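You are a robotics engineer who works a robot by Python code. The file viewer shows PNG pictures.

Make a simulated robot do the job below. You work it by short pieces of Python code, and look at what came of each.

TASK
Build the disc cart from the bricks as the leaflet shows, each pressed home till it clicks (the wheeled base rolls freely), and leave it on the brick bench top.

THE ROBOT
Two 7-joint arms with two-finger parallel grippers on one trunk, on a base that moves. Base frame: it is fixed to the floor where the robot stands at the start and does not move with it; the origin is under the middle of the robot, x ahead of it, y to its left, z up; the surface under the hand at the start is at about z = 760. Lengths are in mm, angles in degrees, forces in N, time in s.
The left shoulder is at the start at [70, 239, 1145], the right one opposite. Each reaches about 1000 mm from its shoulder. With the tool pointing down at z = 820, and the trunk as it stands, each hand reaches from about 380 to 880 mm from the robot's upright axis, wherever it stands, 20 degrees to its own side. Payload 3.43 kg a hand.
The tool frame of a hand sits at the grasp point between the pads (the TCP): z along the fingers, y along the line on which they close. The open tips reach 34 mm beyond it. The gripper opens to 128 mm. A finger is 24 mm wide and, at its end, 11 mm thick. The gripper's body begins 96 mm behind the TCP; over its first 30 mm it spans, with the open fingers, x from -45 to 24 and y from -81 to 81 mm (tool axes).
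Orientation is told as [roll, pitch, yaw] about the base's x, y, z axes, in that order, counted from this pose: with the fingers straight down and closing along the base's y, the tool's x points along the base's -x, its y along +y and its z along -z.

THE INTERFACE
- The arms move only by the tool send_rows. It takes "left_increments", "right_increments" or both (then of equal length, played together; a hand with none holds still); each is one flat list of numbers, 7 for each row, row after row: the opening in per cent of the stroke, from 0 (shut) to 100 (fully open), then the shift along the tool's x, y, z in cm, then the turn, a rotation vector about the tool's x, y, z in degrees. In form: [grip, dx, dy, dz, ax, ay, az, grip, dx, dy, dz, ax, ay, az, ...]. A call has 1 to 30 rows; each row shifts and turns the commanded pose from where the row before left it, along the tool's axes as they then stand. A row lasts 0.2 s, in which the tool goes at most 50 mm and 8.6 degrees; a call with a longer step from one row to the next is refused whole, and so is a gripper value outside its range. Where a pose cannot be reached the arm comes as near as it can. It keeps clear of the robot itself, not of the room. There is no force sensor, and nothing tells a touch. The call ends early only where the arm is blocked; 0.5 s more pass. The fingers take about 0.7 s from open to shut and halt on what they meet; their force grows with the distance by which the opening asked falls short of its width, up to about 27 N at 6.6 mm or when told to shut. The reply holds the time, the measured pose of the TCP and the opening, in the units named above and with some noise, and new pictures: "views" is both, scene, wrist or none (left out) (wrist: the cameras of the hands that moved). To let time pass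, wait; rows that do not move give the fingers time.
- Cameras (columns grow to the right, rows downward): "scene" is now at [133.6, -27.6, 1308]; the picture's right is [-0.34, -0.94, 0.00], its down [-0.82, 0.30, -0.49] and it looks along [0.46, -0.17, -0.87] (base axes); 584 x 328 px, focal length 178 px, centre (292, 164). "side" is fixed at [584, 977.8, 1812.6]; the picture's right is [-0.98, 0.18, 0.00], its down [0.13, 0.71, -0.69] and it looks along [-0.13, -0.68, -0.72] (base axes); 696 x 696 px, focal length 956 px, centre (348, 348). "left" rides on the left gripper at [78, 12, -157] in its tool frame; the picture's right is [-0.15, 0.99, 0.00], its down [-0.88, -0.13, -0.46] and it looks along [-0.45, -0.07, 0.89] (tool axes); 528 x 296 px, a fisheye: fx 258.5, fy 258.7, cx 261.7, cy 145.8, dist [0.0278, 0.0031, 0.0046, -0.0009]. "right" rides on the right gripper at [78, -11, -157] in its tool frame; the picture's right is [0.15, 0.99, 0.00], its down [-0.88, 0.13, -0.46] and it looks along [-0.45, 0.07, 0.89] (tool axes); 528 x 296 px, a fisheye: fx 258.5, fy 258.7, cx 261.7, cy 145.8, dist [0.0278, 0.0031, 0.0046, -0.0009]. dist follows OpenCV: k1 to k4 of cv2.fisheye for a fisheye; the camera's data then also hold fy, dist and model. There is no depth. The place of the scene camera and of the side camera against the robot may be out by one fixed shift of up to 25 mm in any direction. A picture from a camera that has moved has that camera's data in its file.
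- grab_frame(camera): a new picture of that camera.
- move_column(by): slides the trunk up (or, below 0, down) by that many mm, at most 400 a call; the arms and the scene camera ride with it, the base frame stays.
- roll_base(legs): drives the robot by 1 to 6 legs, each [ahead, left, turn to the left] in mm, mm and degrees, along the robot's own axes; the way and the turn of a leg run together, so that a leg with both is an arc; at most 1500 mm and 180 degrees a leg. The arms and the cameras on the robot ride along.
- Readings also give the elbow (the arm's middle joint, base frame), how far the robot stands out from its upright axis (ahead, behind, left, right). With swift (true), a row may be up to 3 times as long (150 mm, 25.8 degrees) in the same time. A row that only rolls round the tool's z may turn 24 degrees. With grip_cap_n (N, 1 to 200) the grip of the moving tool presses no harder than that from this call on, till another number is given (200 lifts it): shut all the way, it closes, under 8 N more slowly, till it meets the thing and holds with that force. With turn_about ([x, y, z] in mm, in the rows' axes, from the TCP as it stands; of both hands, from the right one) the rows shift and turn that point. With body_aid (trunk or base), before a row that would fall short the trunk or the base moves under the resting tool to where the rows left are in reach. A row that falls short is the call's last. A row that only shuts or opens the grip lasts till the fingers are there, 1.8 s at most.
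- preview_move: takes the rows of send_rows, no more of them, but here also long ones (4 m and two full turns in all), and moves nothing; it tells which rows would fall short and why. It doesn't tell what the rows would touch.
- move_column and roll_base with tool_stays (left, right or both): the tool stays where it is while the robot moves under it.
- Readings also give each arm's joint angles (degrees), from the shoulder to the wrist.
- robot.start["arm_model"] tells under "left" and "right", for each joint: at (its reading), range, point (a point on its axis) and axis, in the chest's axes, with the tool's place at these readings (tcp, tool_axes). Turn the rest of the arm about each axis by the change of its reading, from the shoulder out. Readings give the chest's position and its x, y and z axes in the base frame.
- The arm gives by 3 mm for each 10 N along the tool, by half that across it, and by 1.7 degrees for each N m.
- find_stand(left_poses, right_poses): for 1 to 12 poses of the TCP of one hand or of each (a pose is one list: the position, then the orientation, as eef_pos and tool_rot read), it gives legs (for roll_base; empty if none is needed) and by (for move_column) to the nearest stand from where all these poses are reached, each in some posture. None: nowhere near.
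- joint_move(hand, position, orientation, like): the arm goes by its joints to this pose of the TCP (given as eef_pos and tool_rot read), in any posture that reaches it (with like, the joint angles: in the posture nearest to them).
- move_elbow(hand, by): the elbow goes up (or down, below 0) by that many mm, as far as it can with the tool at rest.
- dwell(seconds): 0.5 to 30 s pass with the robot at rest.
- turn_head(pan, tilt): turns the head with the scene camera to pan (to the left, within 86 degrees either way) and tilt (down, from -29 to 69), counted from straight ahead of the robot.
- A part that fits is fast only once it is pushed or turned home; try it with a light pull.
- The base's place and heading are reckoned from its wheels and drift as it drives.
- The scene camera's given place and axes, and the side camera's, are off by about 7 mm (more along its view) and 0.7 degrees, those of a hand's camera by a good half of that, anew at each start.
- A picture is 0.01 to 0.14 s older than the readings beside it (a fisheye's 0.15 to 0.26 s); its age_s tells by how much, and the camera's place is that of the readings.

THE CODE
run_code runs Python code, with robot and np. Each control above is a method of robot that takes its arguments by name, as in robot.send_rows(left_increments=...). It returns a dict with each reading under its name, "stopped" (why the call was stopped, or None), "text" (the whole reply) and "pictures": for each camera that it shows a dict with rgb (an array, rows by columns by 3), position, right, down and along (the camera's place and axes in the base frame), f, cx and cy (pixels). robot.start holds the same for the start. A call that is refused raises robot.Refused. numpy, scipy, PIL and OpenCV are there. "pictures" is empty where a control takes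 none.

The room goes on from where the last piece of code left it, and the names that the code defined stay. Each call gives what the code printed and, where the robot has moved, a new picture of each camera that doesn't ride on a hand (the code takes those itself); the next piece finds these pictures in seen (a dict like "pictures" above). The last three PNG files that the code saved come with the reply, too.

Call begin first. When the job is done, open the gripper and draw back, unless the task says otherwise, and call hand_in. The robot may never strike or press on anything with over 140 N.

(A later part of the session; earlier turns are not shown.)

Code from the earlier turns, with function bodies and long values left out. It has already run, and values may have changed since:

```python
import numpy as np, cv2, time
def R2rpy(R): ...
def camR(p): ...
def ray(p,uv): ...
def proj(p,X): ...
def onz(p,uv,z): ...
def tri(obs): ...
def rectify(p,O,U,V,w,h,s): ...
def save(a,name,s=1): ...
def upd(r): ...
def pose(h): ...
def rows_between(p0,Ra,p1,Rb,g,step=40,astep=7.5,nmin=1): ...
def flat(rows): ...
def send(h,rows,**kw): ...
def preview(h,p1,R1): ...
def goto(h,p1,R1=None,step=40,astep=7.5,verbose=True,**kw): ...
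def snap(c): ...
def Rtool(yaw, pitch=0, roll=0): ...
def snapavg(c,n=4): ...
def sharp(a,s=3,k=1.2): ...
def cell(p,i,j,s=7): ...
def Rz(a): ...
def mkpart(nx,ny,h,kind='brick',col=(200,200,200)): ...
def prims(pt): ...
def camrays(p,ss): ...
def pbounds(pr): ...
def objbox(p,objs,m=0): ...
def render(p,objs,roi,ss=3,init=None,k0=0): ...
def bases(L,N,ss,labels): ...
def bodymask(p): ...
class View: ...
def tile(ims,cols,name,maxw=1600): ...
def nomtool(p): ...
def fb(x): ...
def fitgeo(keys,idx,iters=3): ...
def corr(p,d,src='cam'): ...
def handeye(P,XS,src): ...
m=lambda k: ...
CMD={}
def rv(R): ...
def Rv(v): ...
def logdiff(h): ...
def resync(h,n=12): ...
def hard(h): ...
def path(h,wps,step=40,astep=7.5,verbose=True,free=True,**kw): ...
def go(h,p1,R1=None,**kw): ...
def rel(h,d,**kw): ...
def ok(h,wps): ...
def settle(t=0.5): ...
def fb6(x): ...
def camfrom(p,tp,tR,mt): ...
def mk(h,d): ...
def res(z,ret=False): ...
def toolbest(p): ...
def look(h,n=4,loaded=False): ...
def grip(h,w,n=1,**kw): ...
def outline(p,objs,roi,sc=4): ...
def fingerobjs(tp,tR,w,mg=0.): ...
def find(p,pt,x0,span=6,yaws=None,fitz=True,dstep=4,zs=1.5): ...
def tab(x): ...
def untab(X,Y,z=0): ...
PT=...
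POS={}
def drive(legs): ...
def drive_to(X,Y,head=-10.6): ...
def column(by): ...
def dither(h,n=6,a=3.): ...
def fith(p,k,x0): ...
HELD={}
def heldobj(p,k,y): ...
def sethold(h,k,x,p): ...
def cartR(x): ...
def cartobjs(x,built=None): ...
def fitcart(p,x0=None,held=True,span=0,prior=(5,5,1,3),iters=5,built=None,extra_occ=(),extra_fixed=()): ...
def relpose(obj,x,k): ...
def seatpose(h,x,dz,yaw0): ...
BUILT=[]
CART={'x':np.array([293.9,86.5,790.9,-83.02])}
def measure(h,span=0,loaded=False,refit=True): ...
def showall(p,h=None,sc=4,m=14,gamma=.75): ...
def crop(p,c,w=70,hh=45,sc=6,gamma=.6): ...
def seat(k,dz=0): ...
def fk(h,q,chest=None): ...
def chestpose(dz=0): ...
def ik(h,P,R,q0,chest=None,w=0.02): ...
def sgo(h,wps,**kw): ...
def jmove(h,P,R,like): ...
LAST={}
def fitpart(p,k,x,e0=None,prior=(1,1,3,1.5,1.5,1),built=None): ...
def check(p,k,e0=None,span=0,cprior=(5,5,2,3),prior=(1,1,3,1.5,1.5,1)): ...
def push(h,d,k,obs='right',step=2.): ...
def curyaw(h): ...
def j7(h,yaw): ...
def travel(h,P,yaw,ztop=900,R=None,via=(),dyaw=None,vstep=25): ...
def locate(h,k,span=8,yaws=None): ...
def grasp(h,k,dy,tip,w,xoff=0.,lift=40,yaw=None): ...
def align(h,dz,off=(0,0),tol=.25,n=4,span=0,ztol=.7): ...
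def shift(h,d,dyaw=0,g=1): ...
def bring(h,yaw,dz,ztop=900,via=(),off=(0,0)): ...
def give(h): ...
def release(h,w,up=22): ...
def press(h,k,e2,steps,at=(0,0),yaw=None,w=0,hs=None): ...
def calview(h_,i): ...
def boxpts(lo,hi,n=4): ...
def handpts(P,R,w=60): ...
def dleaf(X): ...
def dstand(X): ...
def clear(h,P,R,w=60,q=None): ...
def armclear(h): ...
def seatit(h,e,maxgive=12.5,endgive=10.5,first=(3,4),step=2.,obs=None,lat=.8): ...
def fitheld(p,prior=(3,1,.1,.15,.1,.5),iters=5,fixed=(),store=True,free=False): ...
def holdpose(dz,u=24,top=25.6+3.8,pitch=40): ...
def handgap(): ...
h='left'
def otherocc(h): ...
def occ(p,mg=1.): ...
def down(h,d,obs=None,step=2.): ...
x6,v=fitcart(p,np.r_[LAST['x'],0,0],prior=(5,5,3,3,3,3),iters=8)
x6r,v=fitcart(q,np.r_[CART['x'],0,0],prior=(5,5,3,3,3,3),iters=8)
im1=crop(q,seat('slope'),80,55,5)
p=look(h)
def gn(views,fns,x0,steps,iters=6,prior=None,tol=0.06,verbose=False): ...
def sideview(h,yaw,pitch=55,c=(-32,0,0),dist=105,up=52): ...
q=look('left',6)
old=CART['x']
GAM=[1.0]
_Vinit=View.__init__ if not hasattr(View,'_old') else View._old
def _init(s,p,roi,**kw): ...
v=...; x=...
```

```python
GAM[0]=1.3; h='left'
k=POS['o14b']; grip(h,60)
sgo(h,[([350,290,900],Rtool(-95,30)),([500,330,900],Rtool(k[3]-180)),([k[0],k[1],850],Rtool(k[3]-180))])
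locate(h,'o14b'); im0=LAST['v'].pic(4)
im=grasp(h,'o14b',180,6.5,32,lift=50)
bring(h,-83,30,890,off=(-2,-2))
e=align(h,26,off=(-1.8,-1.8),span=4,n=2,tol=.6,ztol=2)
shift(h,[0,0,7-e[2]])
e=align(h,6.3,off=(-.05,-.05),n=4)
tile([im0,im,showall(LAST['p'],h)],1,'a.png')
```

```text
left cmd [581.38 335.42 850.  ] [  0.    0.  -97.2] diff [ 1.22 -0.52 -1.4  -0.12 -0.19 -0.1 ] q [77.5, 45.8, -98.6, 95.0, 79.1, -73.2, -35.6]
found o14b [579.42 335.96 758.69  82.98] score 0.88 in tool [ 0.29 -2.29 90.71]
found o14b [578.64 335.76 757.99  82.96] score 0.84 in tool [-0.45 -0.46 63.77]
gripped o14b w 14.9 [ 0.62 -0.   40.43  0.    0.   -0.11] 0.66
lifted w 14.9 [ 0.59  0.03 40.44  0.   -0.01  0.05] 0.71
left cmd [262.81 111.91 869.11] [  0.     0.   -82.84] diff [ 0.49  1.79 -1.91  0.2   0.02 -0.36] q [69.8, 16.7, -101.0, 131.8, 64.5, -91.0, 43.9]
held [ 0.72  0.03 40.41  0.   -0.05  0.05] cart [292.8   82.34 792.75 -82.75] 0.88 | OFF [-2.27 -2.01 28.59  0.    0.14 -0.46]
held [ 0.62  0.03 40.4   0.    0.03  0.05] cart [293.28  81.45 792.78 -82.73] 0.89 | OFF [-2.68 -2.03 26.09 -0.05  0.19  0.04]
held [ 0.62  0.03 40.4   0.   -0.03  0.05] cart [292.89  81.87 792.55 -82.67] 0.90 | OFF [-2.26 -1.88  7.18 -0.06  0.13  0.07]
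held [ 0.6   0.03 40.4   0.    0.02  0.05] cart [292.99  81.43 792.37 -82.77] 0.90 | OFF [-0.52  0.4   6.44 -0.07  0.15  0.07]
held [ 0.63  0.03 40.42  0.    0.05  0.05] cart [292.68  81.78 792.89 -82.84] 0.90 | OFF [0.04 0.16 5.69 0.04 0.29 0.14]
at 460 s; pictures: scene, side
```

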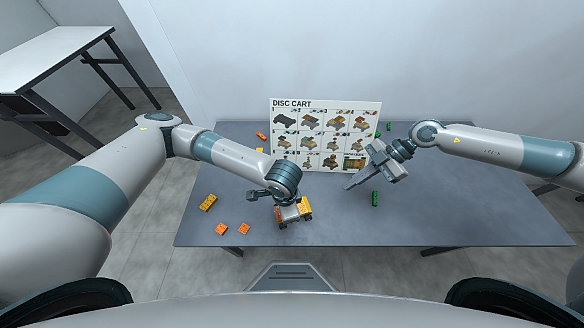

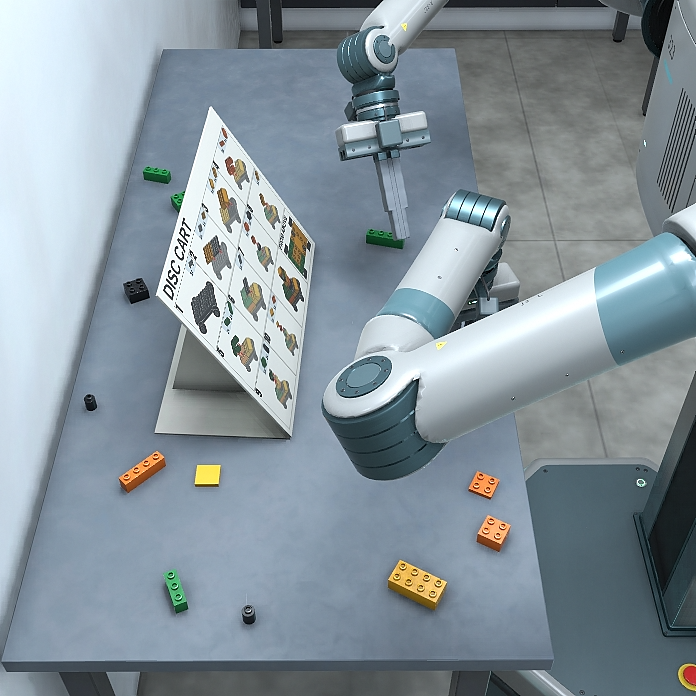

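```python
im0=showall(LAST['p'],h,sc=3)
home=seatit(h,e,first=(2,2),endgive=9,maxgive=12); print(home)
tile([im0,showall(LAST['p'],h,sc=3)],2,'a.png',1800)
```

```text
cmdz 842.0 read [ 0.35  0.87 -2.11] | held [ 0.65 40.45  0.09] | cart [292.85  82.54 790.95 -82.84] | OFF [ 0.48 -0.03  2.11 -0.04  0.43  0.02] w 14.9
   -> give 0.8 slip -0.0 dz 2.11
cmdz 840.0 read [ 0.35  0.82 -0.51] | held [ 0.59 40.47  0.03] | cart [292.87  82.46 790.87 -82.89] | OFF [ 0.56 -0.06  1.76 -0.03  0.32  0.05] w 14.9
   -> give 2.5 slip -0.1 dz 1.76
cmdz 838.0 read [0.45 0.32 1.59] | held [ 0.53 40.62  0.14] | cart [292.98  81.91 791.19 -82.86] | OFF [ 0.61 -0.06  1.39 -0.04  0.35  0.06] w 14.9
   -> give 4.3 slip -0.2 dz 1.39
cmdz 836.0 read [ 0.55 -0.43  1.14] | held [ 0.66 40.37  0.09] | cart [293.15  81.3  791.04 -82.83] | OFF [ 0.5  -0.02 -0.65  0.11  0.46  0.01] w 14.9
   -> give 4.0 slip 0.0 dz -0.65
cmdz 834.0 read [0.5  0.97 3.39] | held [ 0.64 40.4   0.08] | cart [292.99  82.58 792.05 -82.79] | OFF [ 0.54 -0.01 -1.45 -0.08  0.24 -0.01] w 14.9
   -> give 5.2 slip 0.0 dz -1.45
cmdz 832.0 read [ 1.2  -0.28  4.64] | held [ 0.67 40.31  0.1 ] | cart [293.69  81.33 791.38 -82.82] | OFF [ 0.54  0.   -1.44 -0.03  0.23 -0.01] w 14.9
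   -> give 7.2 slip 0.1 dz -1.44
cmdz 830.0 read [ 1.2  -0.43  6.64] | held [ 0.68 40.26  0.06] | cart [293.7   81.16 791.35 -82.82] | OFF [ 0.51 -0.   -1.37 -0.03  0.19 -0.01] w 14.9
   -> give 9.2 slip 0.2 dz -1.37
True
at 468 s; pictures: scene, side, a.png
```

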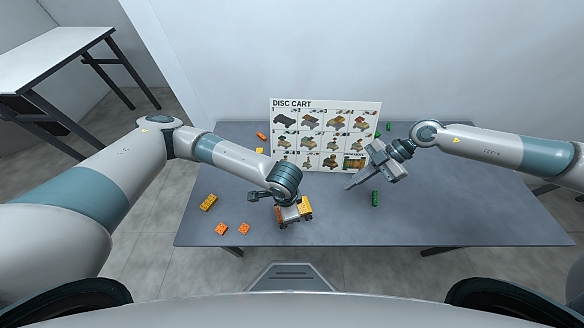

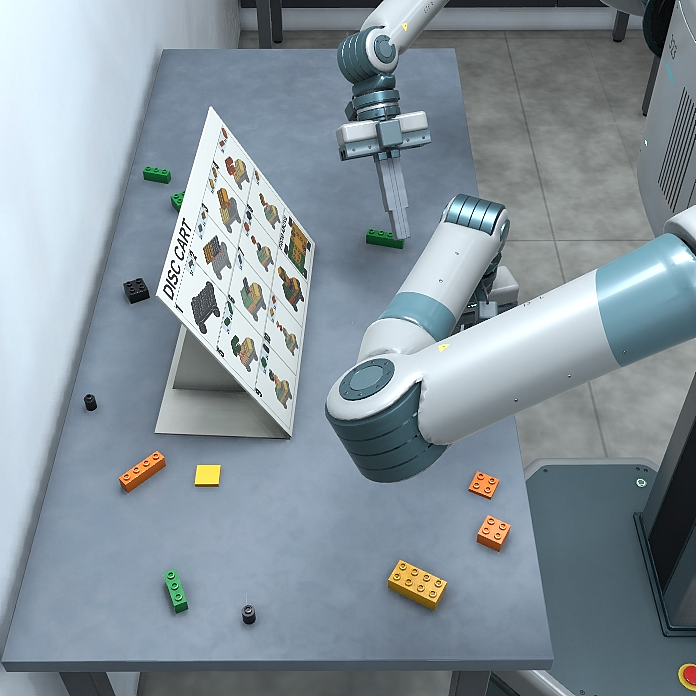

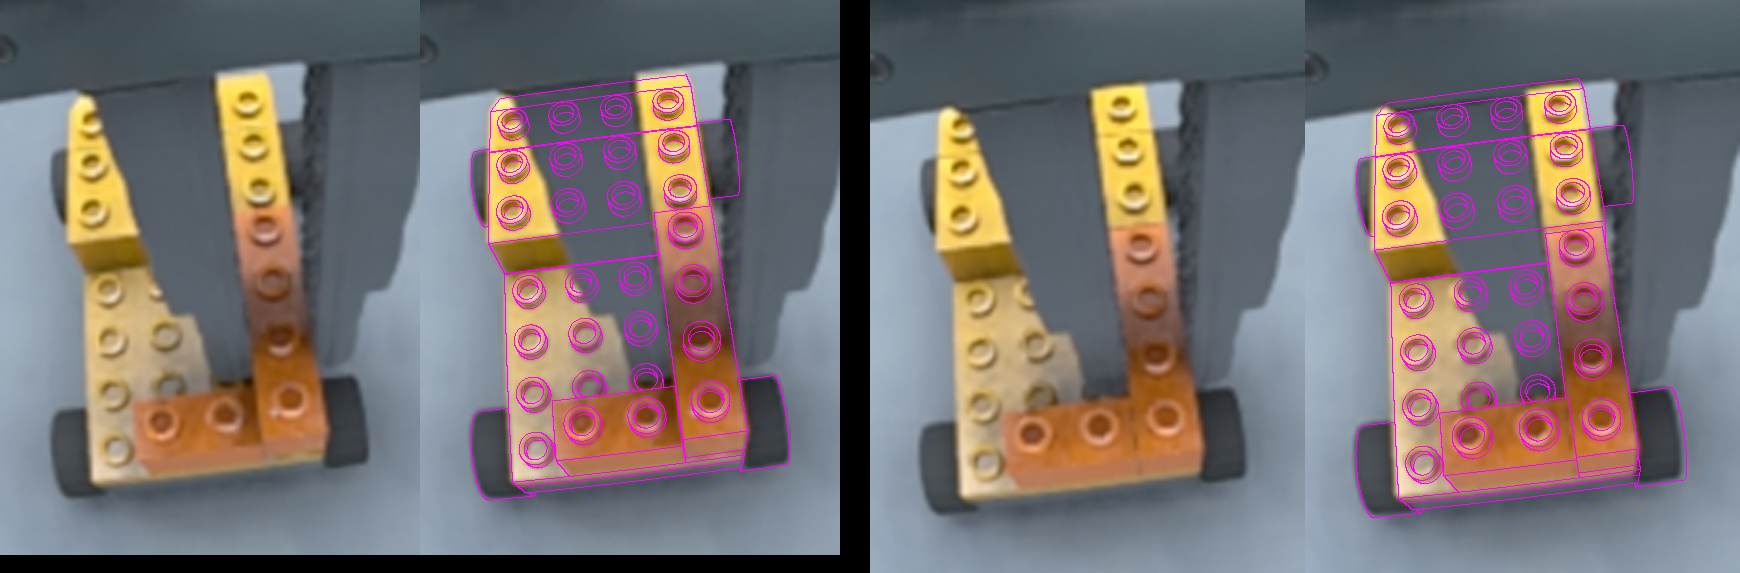

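```python
release(h,26,32); BUILT.append('o14b'); grip(h,90)
p=look(h); x,e,v=check(p,'o14b'); CART['x']=x
k=POS['o14a']; R_=Rtool(k[3]-180)
for z in [799,850,900]: clear(h,[k[0],k[1],z],R_,32,q=[72,18,-76,45,72,-82,-110])
grip(h,50)
travel(h,[690,260,880],k[3]-180,900,via=[(450,280,900)]); armclear(h)
locate(h,'o14a',span=8); save(LAST['p']['rgb'][::-1,::-1],'a.png',2)
```

```text
check o14b cart [293.47  82.27 793.81 -83.19] OFF [-0.01  0.14 -0.12  0.23  0.55  0.05] 0.88 0.87
clear: leaflet 40 stand 8 wall 49 arm-leaflet 34 | ik err 0.0 margin 32 [  70.    9.  -82.   37.   75.  -77. -107.]
clear: leaflet 36 stand 7 wall 49 arm-leaflet 51 | ik err 0.0 margin 35 [  74.   13.  -84.   45.   77.  -80. -103.]
clear: leaflet 36 stand 21 wall 49 arm-leaflet 85 | ik err 0.0 margin 30 [  77.   15.  -82.   50.   77.  -85. -100.]
left cmd [690. 260. 880.] [   0.      0.   -145.42] diff [ 1.9   0.5  -0.8  -0.08 -0.06  0.02] q [82.2, 29.0, -99.3, 67.2, 88.6, -75.0, -96.3]
now: hand-leaflet 100 arm-leaflet 134 wall 88 elbow [451.0, 486.7, 1204.0]
found o14a [709.84 166.89 760.29  35.11] score 0.92 in tool [-37.   87.5 119.3]
at 478 s; pictures: scene, side, a.png
```

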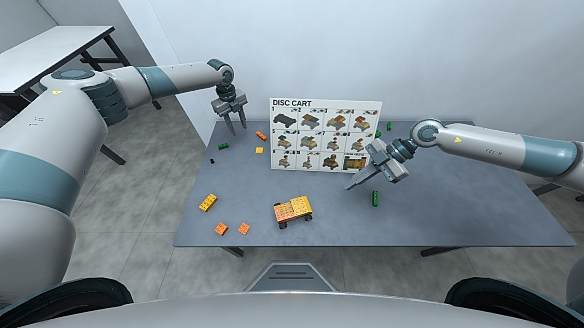

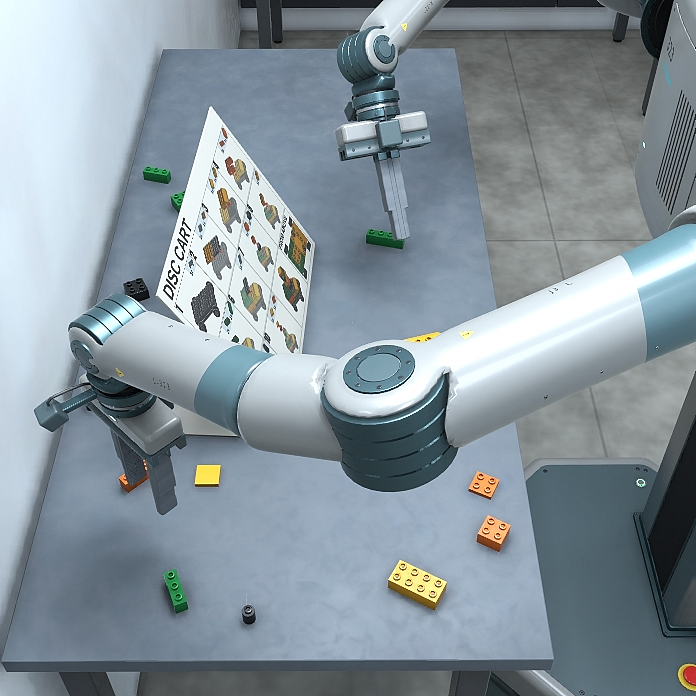

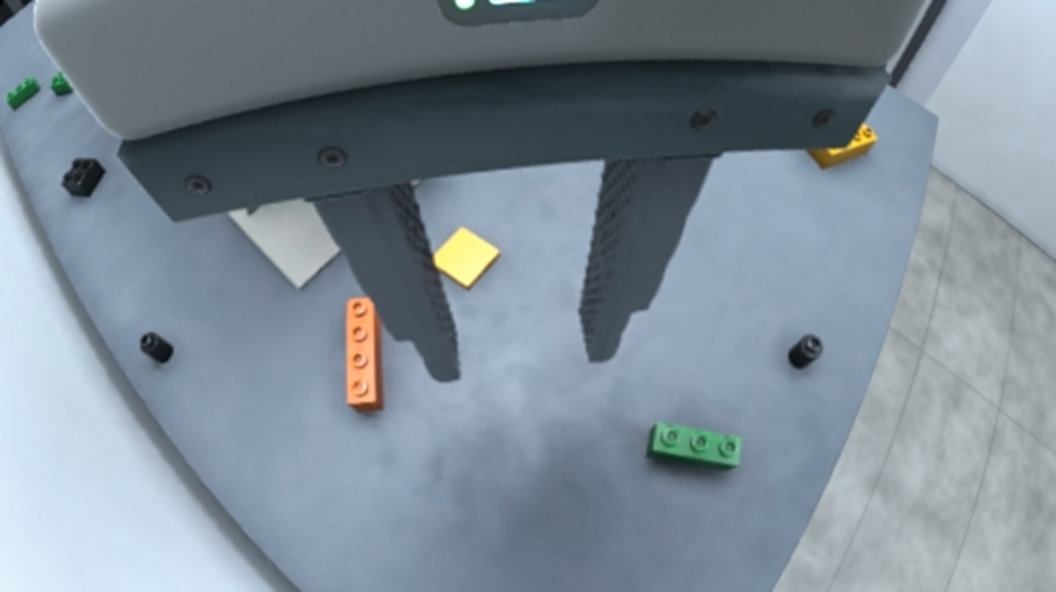

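```python
k=POS['o14a']; grip(h,32)
sgo(h,[([k[0],k[1],860],Rtool(k[3]-180),20)]); armclear(h)
locate(h,'o14a',span=4)
im=grasp(h,'o14a',180,6.5,30,lift=40); armclear(h)
sgo(h,[([680,270,880],None,25)])
save(im,'a.png')
```

```text
left cmd [709.84 166.89 860.  ] [   0.      0.   -144.89] diff [ 0.86  0.01 -2.    0.16  0.12 -0.01] q [79.3, 15.0, -97.1, 50.5, 88.1, -75.9, -98.2]
now: hand-leaflet 35 arm-leaflet 56 wall 53 elbow [459.9, 381.6, 1177.9]
found o14a [710.23 167.07 758.69  34.85] score 0.86 in tool [  0.13  -0.17 100.55]
found o14a [709.96 166.46 758.37  34.88] score 0.85 in tool [-0.97  0.36 63.08]
gripped o14a w 14.9 [ 1.04  0.35 39.27  0.    0.    0.38] 0.74
lifted w 14.9 [ 0.88  0.03 39.22  0.   -0.11  0.05] 0.77
now: hand-leaflet 39 arm-leaflet 43 wall 52 elbow [454.6, 375.9, 1171.7]
left cmd [680. 270. 880.] [   0.      0.   -145.12] diff [ 1.6  -0.7  -3.1   0.16  0.11 -0.28] q [81.5, 30.8, -98.7, 70.2, 87.3, -75.3, -94.9]
at 488 s; pictures: scene, side, a.png
```

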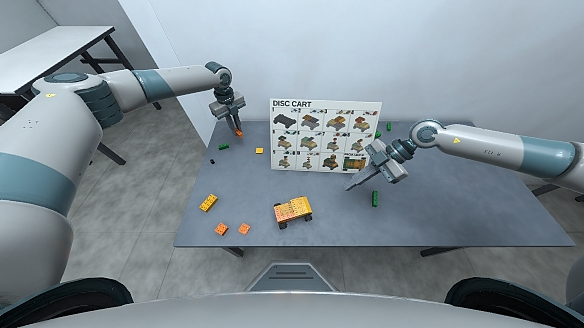

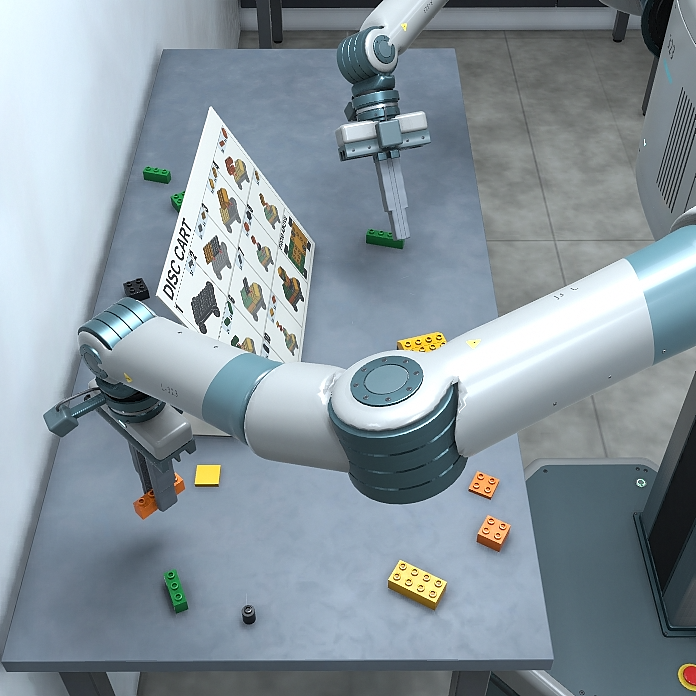

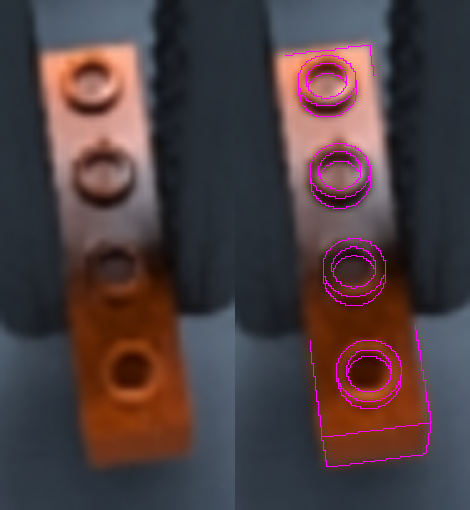

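```python
print(resync('left',14))
bring(h,-83,30,890,off=(-2,2),via=[(450,250,890)])
e=align(h,26,off=(-1.8,1.8),span=4,n=2,tol=.6,ztol=2)
shift(h,[0,0,7-e[2]])
e=align(h,5.8,off=(.1,.05),n=4)
im0=showall(LAST['p'],h,sc=3)
home=seatit(h,e,first=(2,2),endgive=9,maxgive=12); print(home)
tile([im0,showall(LAST['p'],h,sc=3)],2,'a.png',1800)
```

```text
[ 0.71  1.08 -2.    0.14  0.05 -0.21]
left cmd [315.33 118.24 869.43] [  0.     0.   -83.14] diff [ 0.67 -2.24 -0.83  0.19  0.12  0.14] q [73.0, 20.4, -100.1, 126.6, 67.5, -87.0, 35.5]
held [ 1.04  0.03 39.23  0.   -0.08  0.05] cart [293.12  84.09 791.89 -83.32] 0.87 | OFF [ 0.37  1.98 31.57 -0.08 -0.05  0.34]
held [ 0.93  0.03 39.29  0.    0.04  0.05] cart [293.19  83.41 791.5  -83.28] 0.88 | OFF [-1.98  2.02 26.51 -0.14  0.16 -0.14]
held [ 0.95  0.03 39.29  0.    0.03  0.05] cart [293.04  83.45 791.43 -83.32] 0.89 | OFF [-2.57  2.16  6.79 -0.11  0.06 -0.12]
held [ 0.88  0.03 39.28  0.    0.03  0.05] cart [292.84  83.4  791.36 -83.29] 0.87 | OFF [ 0.52  0.08  6.22 -0.08  0.07 -0.14]
held [ 0.91  0.03 39.28  0.    0.05  0.05] cart [292.91  83.68 791.11 -83.28] 0.87 | OFF [ 0.54 -0.03  6.22 -0.08  0.09 -0.12]
held [ 0.89  0.03 39.26  0.    0.04  0.05] cart [293.41  83.83 791.33 -83.15] 0.87 | OFF [ 0.4  -0.06  5.39 -0.14  0.13 -0.16]
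cmdz 838.4 read [ 0.87 -1.91  0.66] | held [ 0.77 39.57  0.08] | cart [293.53  82.85 790.89 -83.27] | OFF [ 0.35  0.12  2.24 -0.13  0.16  0.01] w 14.9
   -> give 1.3 slip -0.3 dz 2.24
cmdz 836.4 read [ 0.87 -2.01  2.31] | held [ 0.83 39.5   0.08] | cart [293.54  82.8  790.96 -83.3 ] | OFF [ 0.33  0.09  1.9  -0.13  0.16  0.04] w 14.9
   -> give 2.8 slip -0.2 dz 1.90
cmdz 834.4 read [ 0.97 -2.21  3.76] | held [ 0.83 39.5   0.08] | cart [293.63  82.53 791.25 -83.32] | OFF [ 0.32  0.08  1.05 -0.14  0.06  0.03] w 14.9
   -> give 4.0 slip -0.2 dz 1.05
cmdz 832.4 read [ 0.87 -3.21  3.91] | held [ 1.   39.22  0.12] | cart [293.44  81.53 790.87 -83.35] | OFF [ 0.12  0.08 -0.14 -0.25  0.15  0.04] w 14.8
   -> give 4.5 slip 0.0 dz -0.14
cmdz 830.4 read [ 0.92 -2.91  5.86] | held [ 0.94 39.29  0.05] | cart [293.46  81.82 790.82 -83.36] | OFF [ 0.17  0.09 -0.21 -0.28  0.07  0.03] w 14.8
   -> give 6.5 slip -0.0 dz -0.21
cmdz 828.4 read [ 0.97 -3.06  7.56] | held [ 0.97 39.25  0.1 ] | cart [293.56  81.65 790.54 -83.38] | OFF [ 0.12  0.08 -0.19 -0.2   0.1   0.09] w 14.8
   -> give 8.5 slip 0.0 dz -0.19
True
at 505 s; pictures: scene, side, a.png
```

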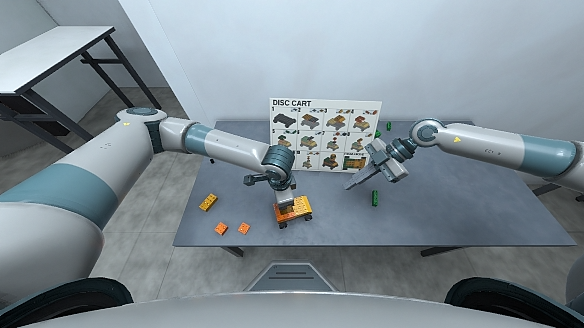

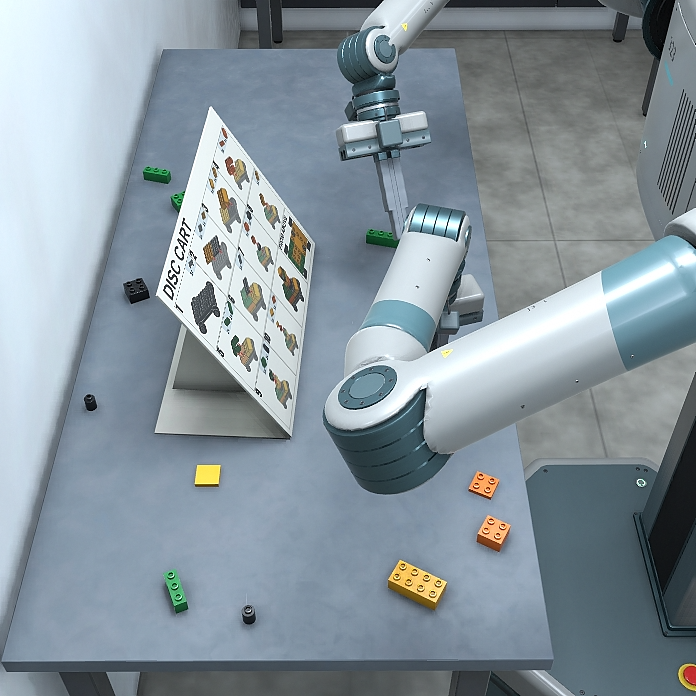

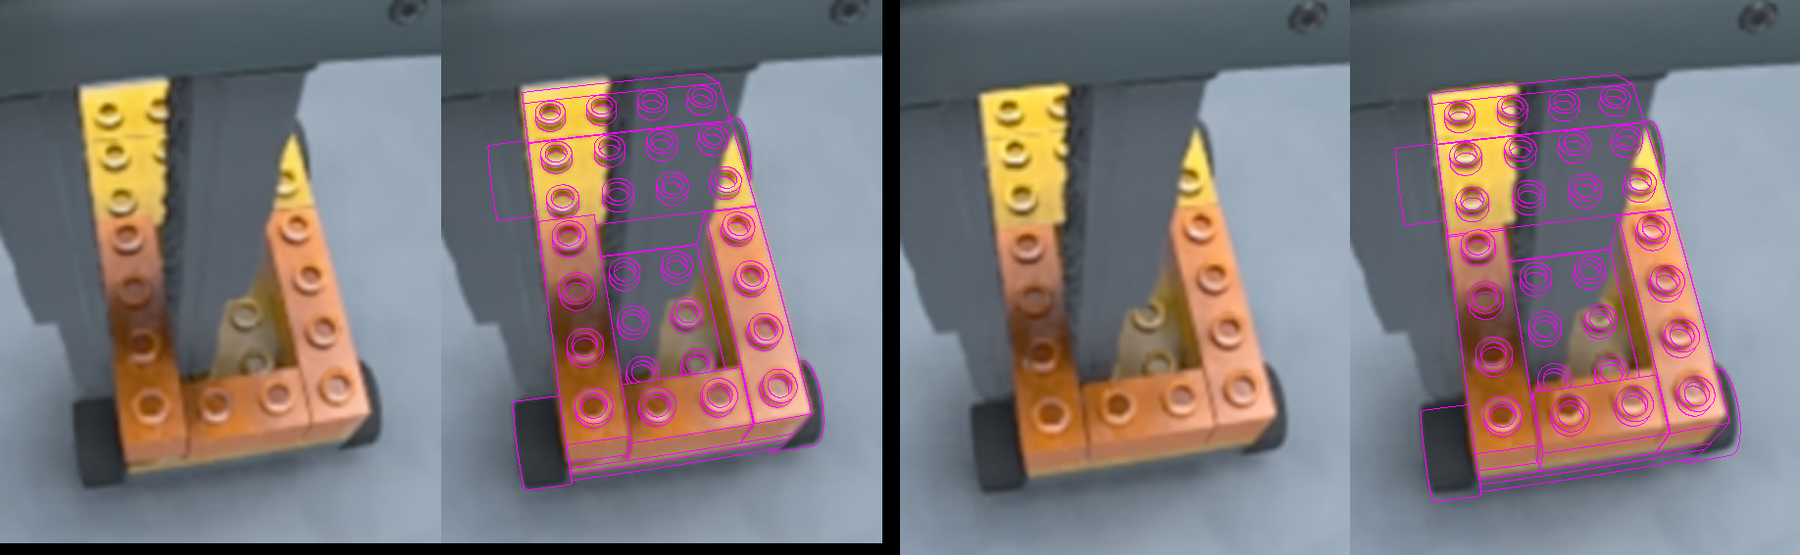

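```python
release(h,26,32); BUILT.append('o14a'); grip(h,90)
p=look(h); x,e,v=check(p,'o14a'); CART['x']=x
press(h,'o14a',0.5,[3,6,9,12])
grip(h,128); p=look(h); x,e,v=check(p,'o14a'); CART['x']=x
sgo('left',[(CMD['left'][0]+[0,0,15],None),([320,260,890],Rtool(-90,35)),sideview('left',-108)])
q=look('left',6); x,v=fitcart(q,span=4,prior=(5,5,3,1)); old=CART['x']; CART['x']=x
for k in ['o14a','o14b','o12']: check(q,k,cprior=(5,5,3,1),prior=(.2,.2,3,.5,.5,.2))
save(showall(q,sc=6),'a.png'); CART['x']=old
```

```text
check o14a cart [292.64  84.04 791.93 -83.23] OFF [ 0.04  0.23  0.15 -0.13 -0.36 -0.03] 0.88 0.88
  over 3 tip over seat top 0.3 give [ 0.08 -2.4   2.77]
  over 6 tip over seat top -0.6 give [ 0.13 -3.05  4.87]
  over 9 tip over seat top -0.6 give [ 0.23 -3.05  7.87]
  over 12 tip over seat top -1.5 give [ 0.13 -3.35 10.02]
check o14a cart [292.87  84.21 791.59 -83.26] OFF [ 0.39  0.62 -0.84  1.96  0.02 -0.02] 0.88 0.88
left cmd [321.56 215.85 843.59] [  -0.  -55. -108.] diff [ 0.84 -0.05 -1.09 -0.    0.    0.  ] q [59.4, 59.9, -102.7, 120.6, 112.8, -26.2, -72.3]
check o14a cart [292.06  83.73 791.76 -83.32] OFF [-0.71  0.36  0.22 -0.01 -0.09 -0.03] 0.77 0.91
check o14b cart [292.08  83.79 791.77 -83.32] OFF [-0.42  0.08  0.17 -0.42  0.01 -0.44] 0.80 0.83
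check o12 cart [292.1   83.8  791.77 -83.34] OFF [-0.17  0.32  0.06  0.61 -0.63  0.2 ] 0.78 0.93
at 523 s; pictures: scene, side, a.png
```

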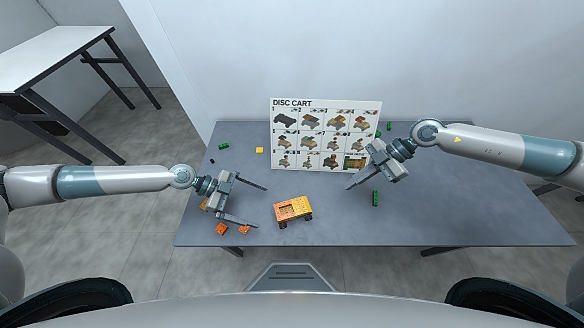

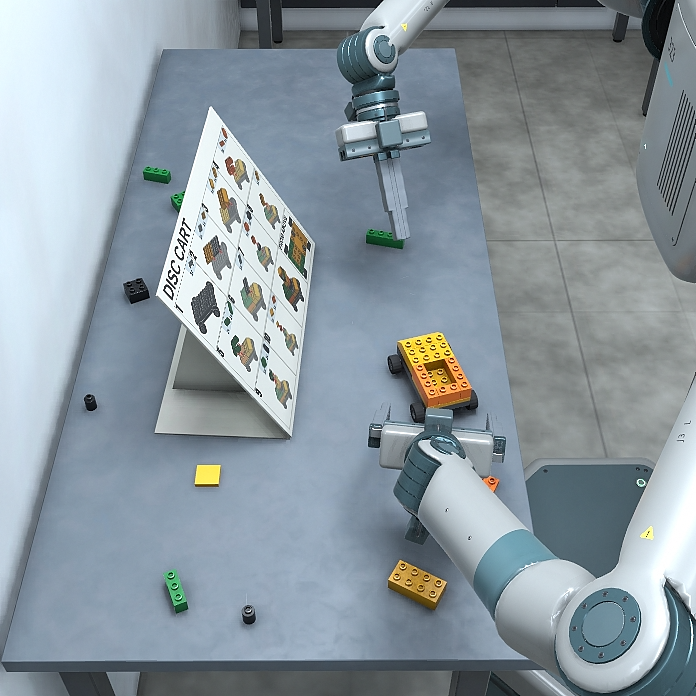

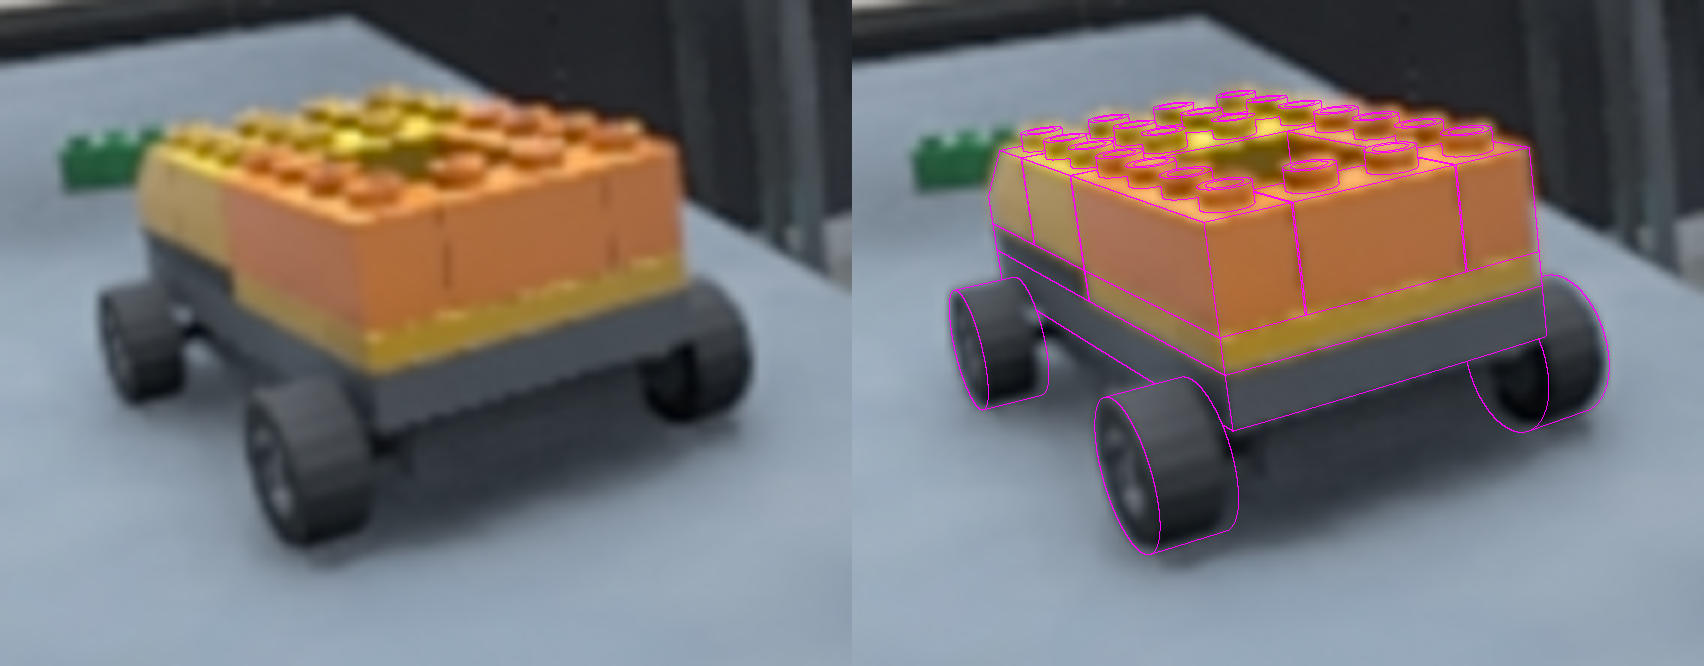

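```python
sgo('right',[([240,-460,980],None)])
k=POS['g14']; R_=Rtool(k[3]-180)
sgo('left',[([330,230,920],Rtool(-95,20)),([310,100,920],Rtool(-95))])
print(ok('left',[([k[0],k[1],900],R_),([k[0],k[1],798],R_)]))
clear('left',[k[0],k[1],798],R_,80)
```

```text
right cmd [ 240. -460.  980.] [ -0.   -40.    97.08] diff [ 0.7   0.5   0.3   0.2   0.02 -0.18] q [64.4, 85.4, -77.6, 85.8, -53.0, 90.3, 68.6]
left cmd [310. 100. 920.] [  0.   0. -95.] diff [ 1.4  -2.3  -0.9   0.29 -0.12  0.4 ] q [84.9, 16.1, -104.9, 127.7, 75.8, -80.6, 29.2]
PREVIEW left hand would fall short: row 9, 11, 12 (row 9: joint 2 at its end (1 is at the shoulder); short by 39.0 mm and 2.0 degrees; no clear posture reaches the last pose from here; it does with the base -71.0 mm ahead and -71.0 to the left; it does with the tool turned by [-14.0, -5.0, 0.0] degrees about the base axes; with body_aid the robot looks for a place from which the rows are in reach)
False
clear: leaflet 55 stand 61 wall 418 arm-leaflet 188 | ik err 33.9 margin 0 [ 57. -23. -90.  65.  56. -85. -16.]
at 528 s; pictures: scene, side
```

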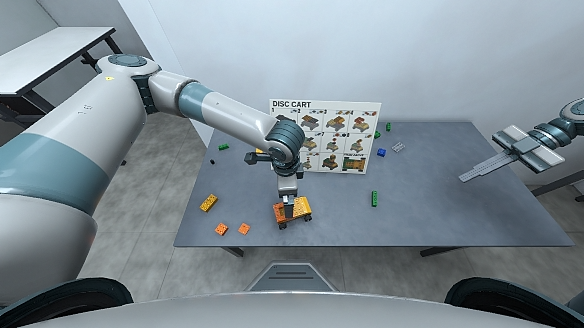

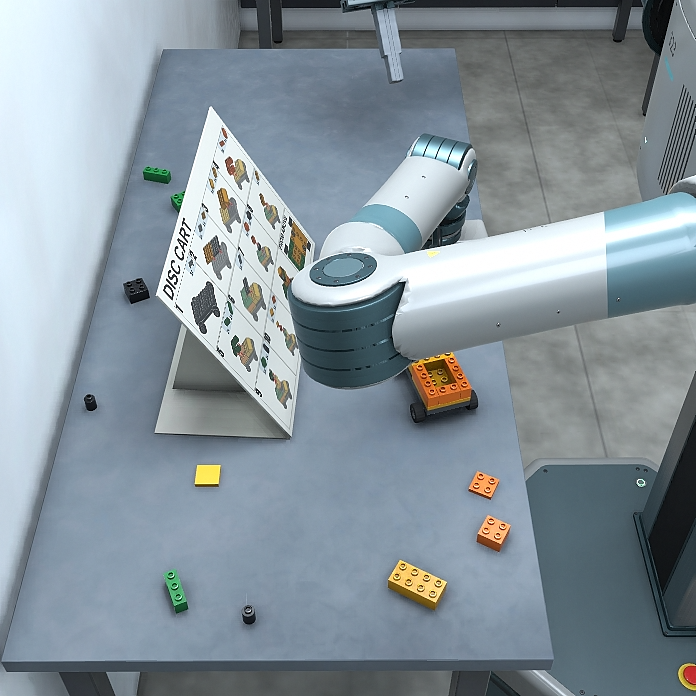

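```python
drive_to(-150,-120)
dither('left',4)
h='left'; k=POS['g14']; grip(h,90)
travel(h,[k[0],k[1],860],k[3]-180,900); armclear(h)
locate(h,'g14'); im0=LAST['v'].pic(4); save(LAST['p']['rgb'][::-1,::-1],'b.png',2)
im=grasp(h,'g14',180,5,80,lift=60)
tile([im0,im],1,'a.png')
```

```text
left diff after drive [ 3.51 -3.04 -1.5   0.19 -0.12  0.2 ]
right diff after drive [ 1.45  0.7  -0.4   0.1   0.01 -0.28]
base [-171.9  -91.9   -9.9] table [-152.06 -121.95]
resync left [ 3.47 -2.6  -0.96  0.33 -0.17  0.32]
left cmd [ 288.6  -253.89  860.  ] [   0.      0.   -115.13] diff [-0.3  -0.11  0.6  -0.18 -0.14  0.13] q [81.8, 5.2, -106.8, 101.2, 77.8, -74.6, -5.9]
now: hand-leaflet 74 arm-leaflet 219 wall 418 elbow [359.9, 67.1, 1195.9]
found g14 [ 290.5  -252.87  756.97   64.74] score 0.90 in tool [  1.82   1.33 103.52]
found g14 [ 290.87 -252.6   757.75   64.96] score 0.87 in tool [ 0.59  0.15 63.12]
gripped g14 w 63.0 [ 0.44  0.02 38.63  0.    0.    0.25] 0.73
lifted w 63.0 [ 0.46  0.03 38.63  0.   -0.05  0.05] 0.82
at 545 s; pictures: scene, side, b.png, a.png
```

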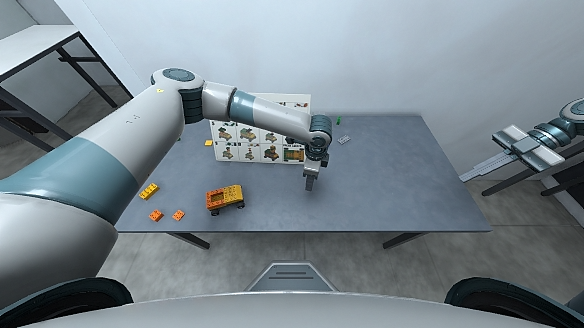

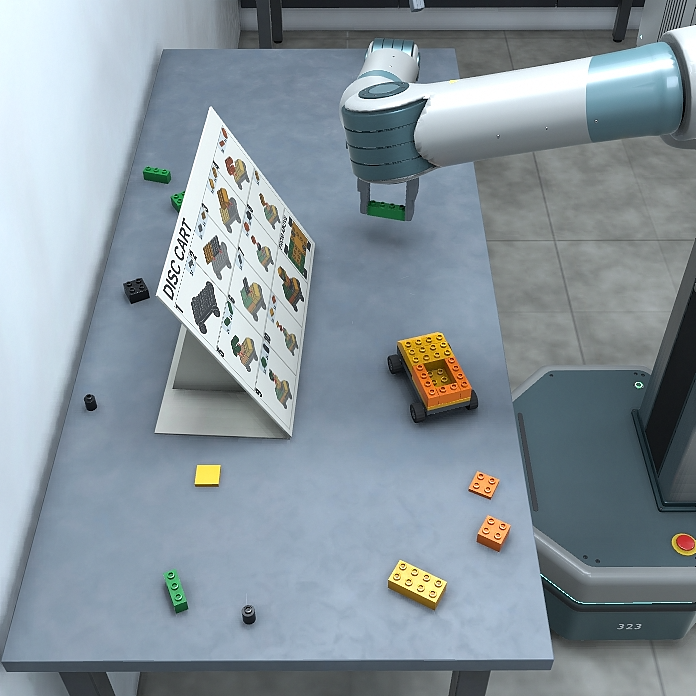

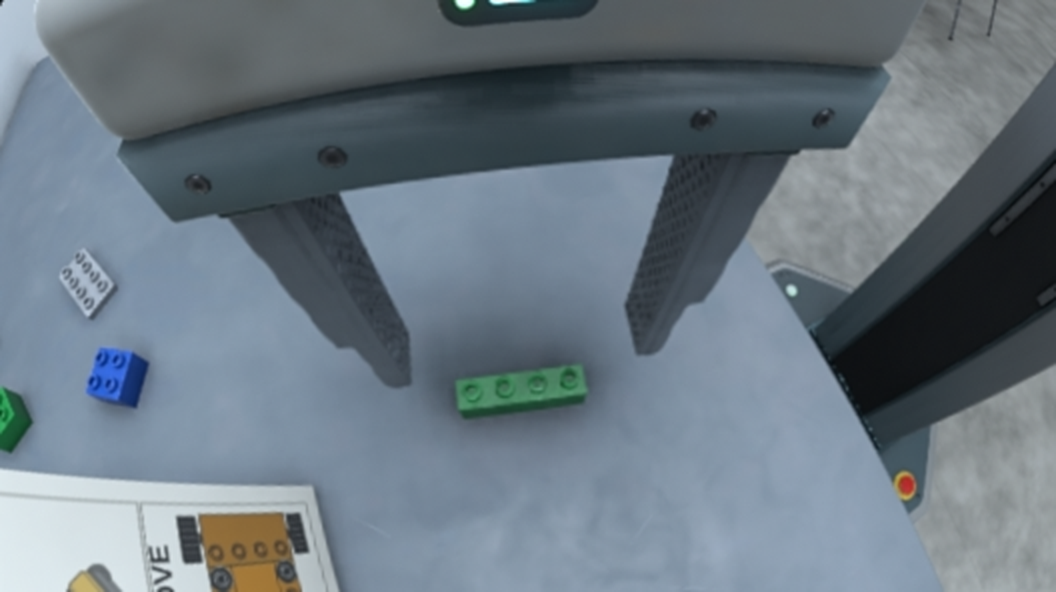

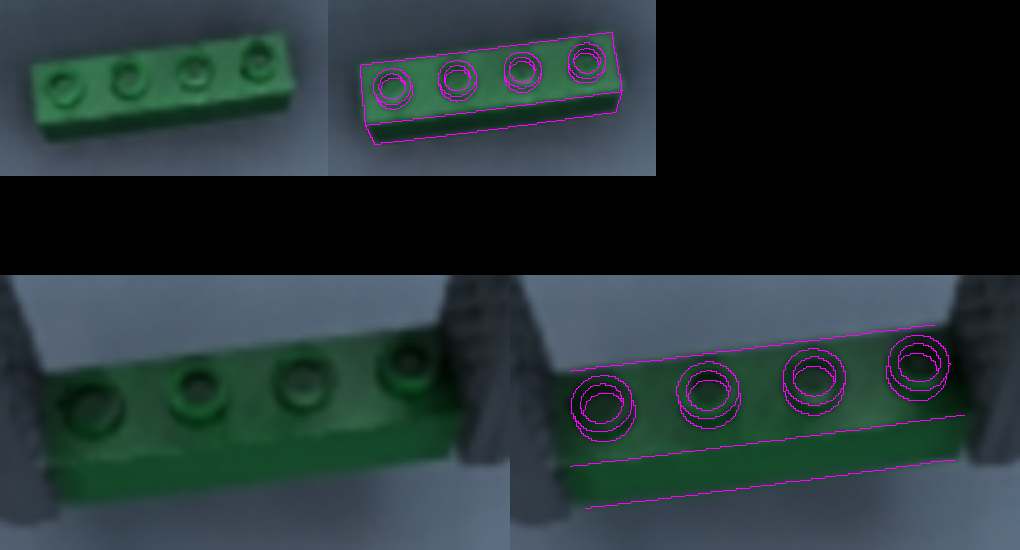

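```python
travel('left',untab(240,-40,920),-83,920)
drive_to(-115,140)
dither('left',4); dither('right',4)
P_,R_=holdpose(25)
sgo('right',[([305,-90,920],R_),(P_,R_)])
q=look('right'); x,v=fitcart(q,span=8); print(x,v.score); CART['x']=x
save(showall(q),'a.png')
```

```text
left cmd [228.55 -83.47 920.  ] [  0.   0. -83.] diff [ 0.55 -0.33  1.1  -0.08 -0.21 -0.4 ] q [85.6, 26.6, -105.5, 133.8, 74.5, -80.2, 35.9]
left diff after drive [-1.8   3.26  1.1  -0.09 -0.11  0.2 ]
right diff after drive [ 3.33  1.63 -1.    0.1   0.01  0.22]
base [-85.  158.4 -10.5] table [-112.69  140.06]
resync left [-1.42  3.14  0.56  0.02  0.    0.12]
resync right [ 4.49  1.91 -0.52  0.03  0.13  0.19]
right cmd [297.25  47.17 880.51] [ -0.   -40.    96.74] diff [ 0.75 -1.07  0.49  0.08  0.16  0.19] q [58.2, 43.9, -85.9, 124.4, -97.6, 53.1, 145.5]
[292.37  82.37 791.39 -83.19] 0.8924418005414377
at 562 s; pictures: scene, side, a.png
```

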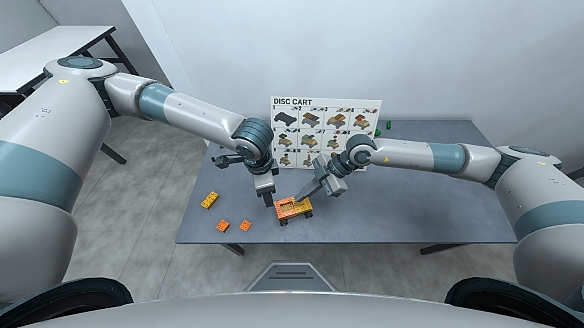

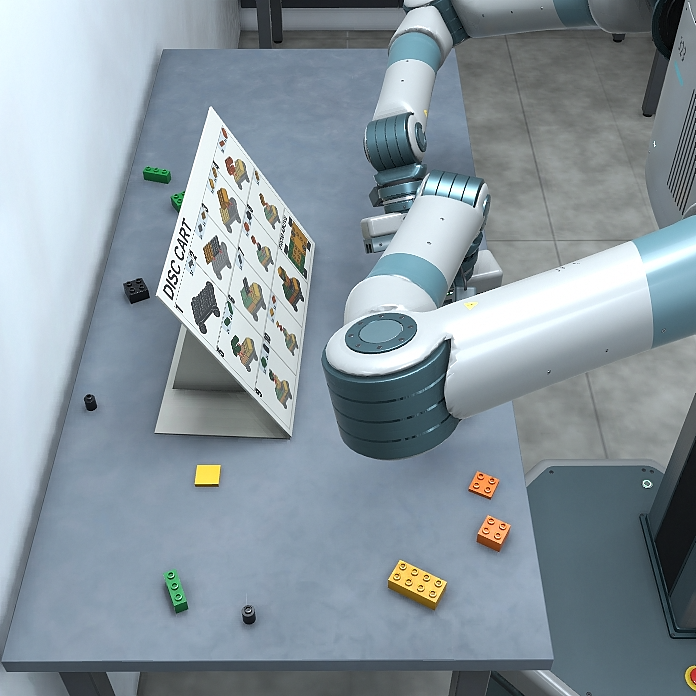

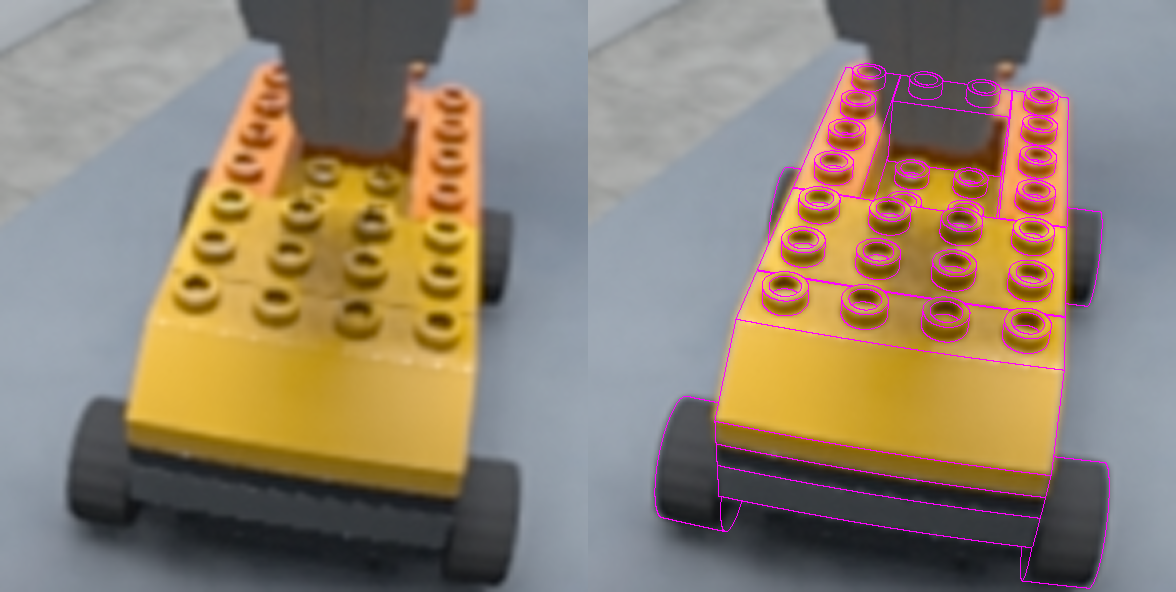

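```python
off=q['P']-q['cp']; print(off)
P_,R_=holdpose(4); go('right',P_-off,R_,step=8)
P_,R_=holdpose(-3); go('right',P_-off,R_,step=2,free=False); print(give('right'))
h='left'
bring(h,-83,18,900); print('gap',handgap())
e=align(h,6.0,span=4,n=4,off=(.1,0))
im0=showall(LAST['p'],h,sc=3)
if max(abs(e[0]),abs(e[1]))<.5:
    home=seatit(h,e,first=(2,2),endgive=9,maxgive=12,lat=.9); print(home)
tile([im0,showall(LAST['p'],h,sc=3)],2,'a.png',1800)
```

```text
[ 0.37 -0.22  0.19]
right cmd [296.42  45.55 859.12] [ -0.   -40.    96.81] diff [ 0.58 -0.45  0.78  0.13 -0.22  0.2 ] q [56.1, 43.9, -86.6, 122.9, -99.2, 51.8, 143.6]
right cmd [296.42  45.55 852.12] [ -0.   -40.    96.81] diff [ 0.28  0.35  3.38  0.22 -0.13  0.26] q [55.6, 43.9, -86.7, 122.4, -99.3, 51.5, 142.9]
[-0.95 -0.07  3.36]
left cmd [285.75 137.52 873.61] [  0.     0.   -83.14] diff [-1.05  0.38  0.19 -0.25 -0.43 -0.06] q [79.3, 20.3, -108.4, 131.4, 67.0, -80.6, 41.6]
gap 49.87756628736035
held [ 0.46  0.03 38.65  0.    0.01  0.05] cart [292.3   82.67 790.97 -83.03] 0.86 | OFF [-0.13 -0.01 18.15  0.14 -0.17 -0.25]
held [ 0.58  0.03 38.67  0.   -0.01  0.05] cart [292.08  82.88 790.66 -83.03] 0.87 | OFF [ 0.57  0.38  6.15  0.14 -0.21  0.19]
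held [ 0.62  0.03 38.63  0.    0.05  0.05] cart [292.14  82.63 791.06 -83.08] 0.86 | OFF [-0.31  0.15  5.72  0.13 -0.05  0.23]
held [ 0.55  0.03 38.67  0.   -0.01  0.05] cart [292.55  82.52 790.73 -83.  ] 0.86 | OFF [ 0.03 -0.12  6.18  0.07 -0.11 -0.31]
cmdz 856.7 read [-0.81  0.4   1.54] | held [ 0.42 38.76 -0.02] | cart [291.36  82.82 790.78 -83.03] | OFF [ 0.4   0.01  3.11  0.16 -0.21 -0.08] w 63.0
   -> give 1.9 slip -0.1 dz 3.11
cmdz 854.7 read [-0.71 -0.15  3.29] | held [ 0.49 38.69  0.08] | cart [291.49  82.17 791.17 -83.03] | OFF [ 0.32  0.02  2.54  0.22 -0.23 -0.12] w 63.0
   -> give 3.3 slip -0.0 dz 2.54
cmdz 852.7 read [-1.06 -0.15  2.69] | held [ 0.19 38.93 -0.14] | cart [291.07  82.52 790.99 -83.11] | OFF [ 0.86 -0.02 -0.12  0.22 -0.29 -0.03] w 63.0
   -> give 2.8 slip -0.3 dz -0.12
cmdz 850.7 read [-0.31 -0.25  4.69] | held [ 0.01 39.24 -0.25] | cart [291.73  82.2  791.41 -83.14] | OFF [ 0.87 -0.01 -0.85  0.09 -0.46 -0.04] w 63.0
   -> give 4.4 slip -0.6 dz -0.85
cmdz 848.7 read [-0.41  0.    6.04] | held [ 0.17 39.15 -0.08] | cart [291.51  82.47 790.93 -83.12] | OFF [ 0.76 -0.   -0.93 -0.09 -0.28 -0.08] w 63.0
   -> give 6.2 slip -0.5 dz -0.93
cmdz 846.7 read [-0.31  0.35  8.09] | held [ 0.17 39.1  -0.08] | cart [291.7   82.71 791.   -83.18] | OFF [ 0.67 -0.01 -0.9   0.09 -0.34 -0.05] w 63.0
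   -> give 8.2 slip -0.4 dz -0.90
True
at 577 s; pictures: scene, side, a.png
```

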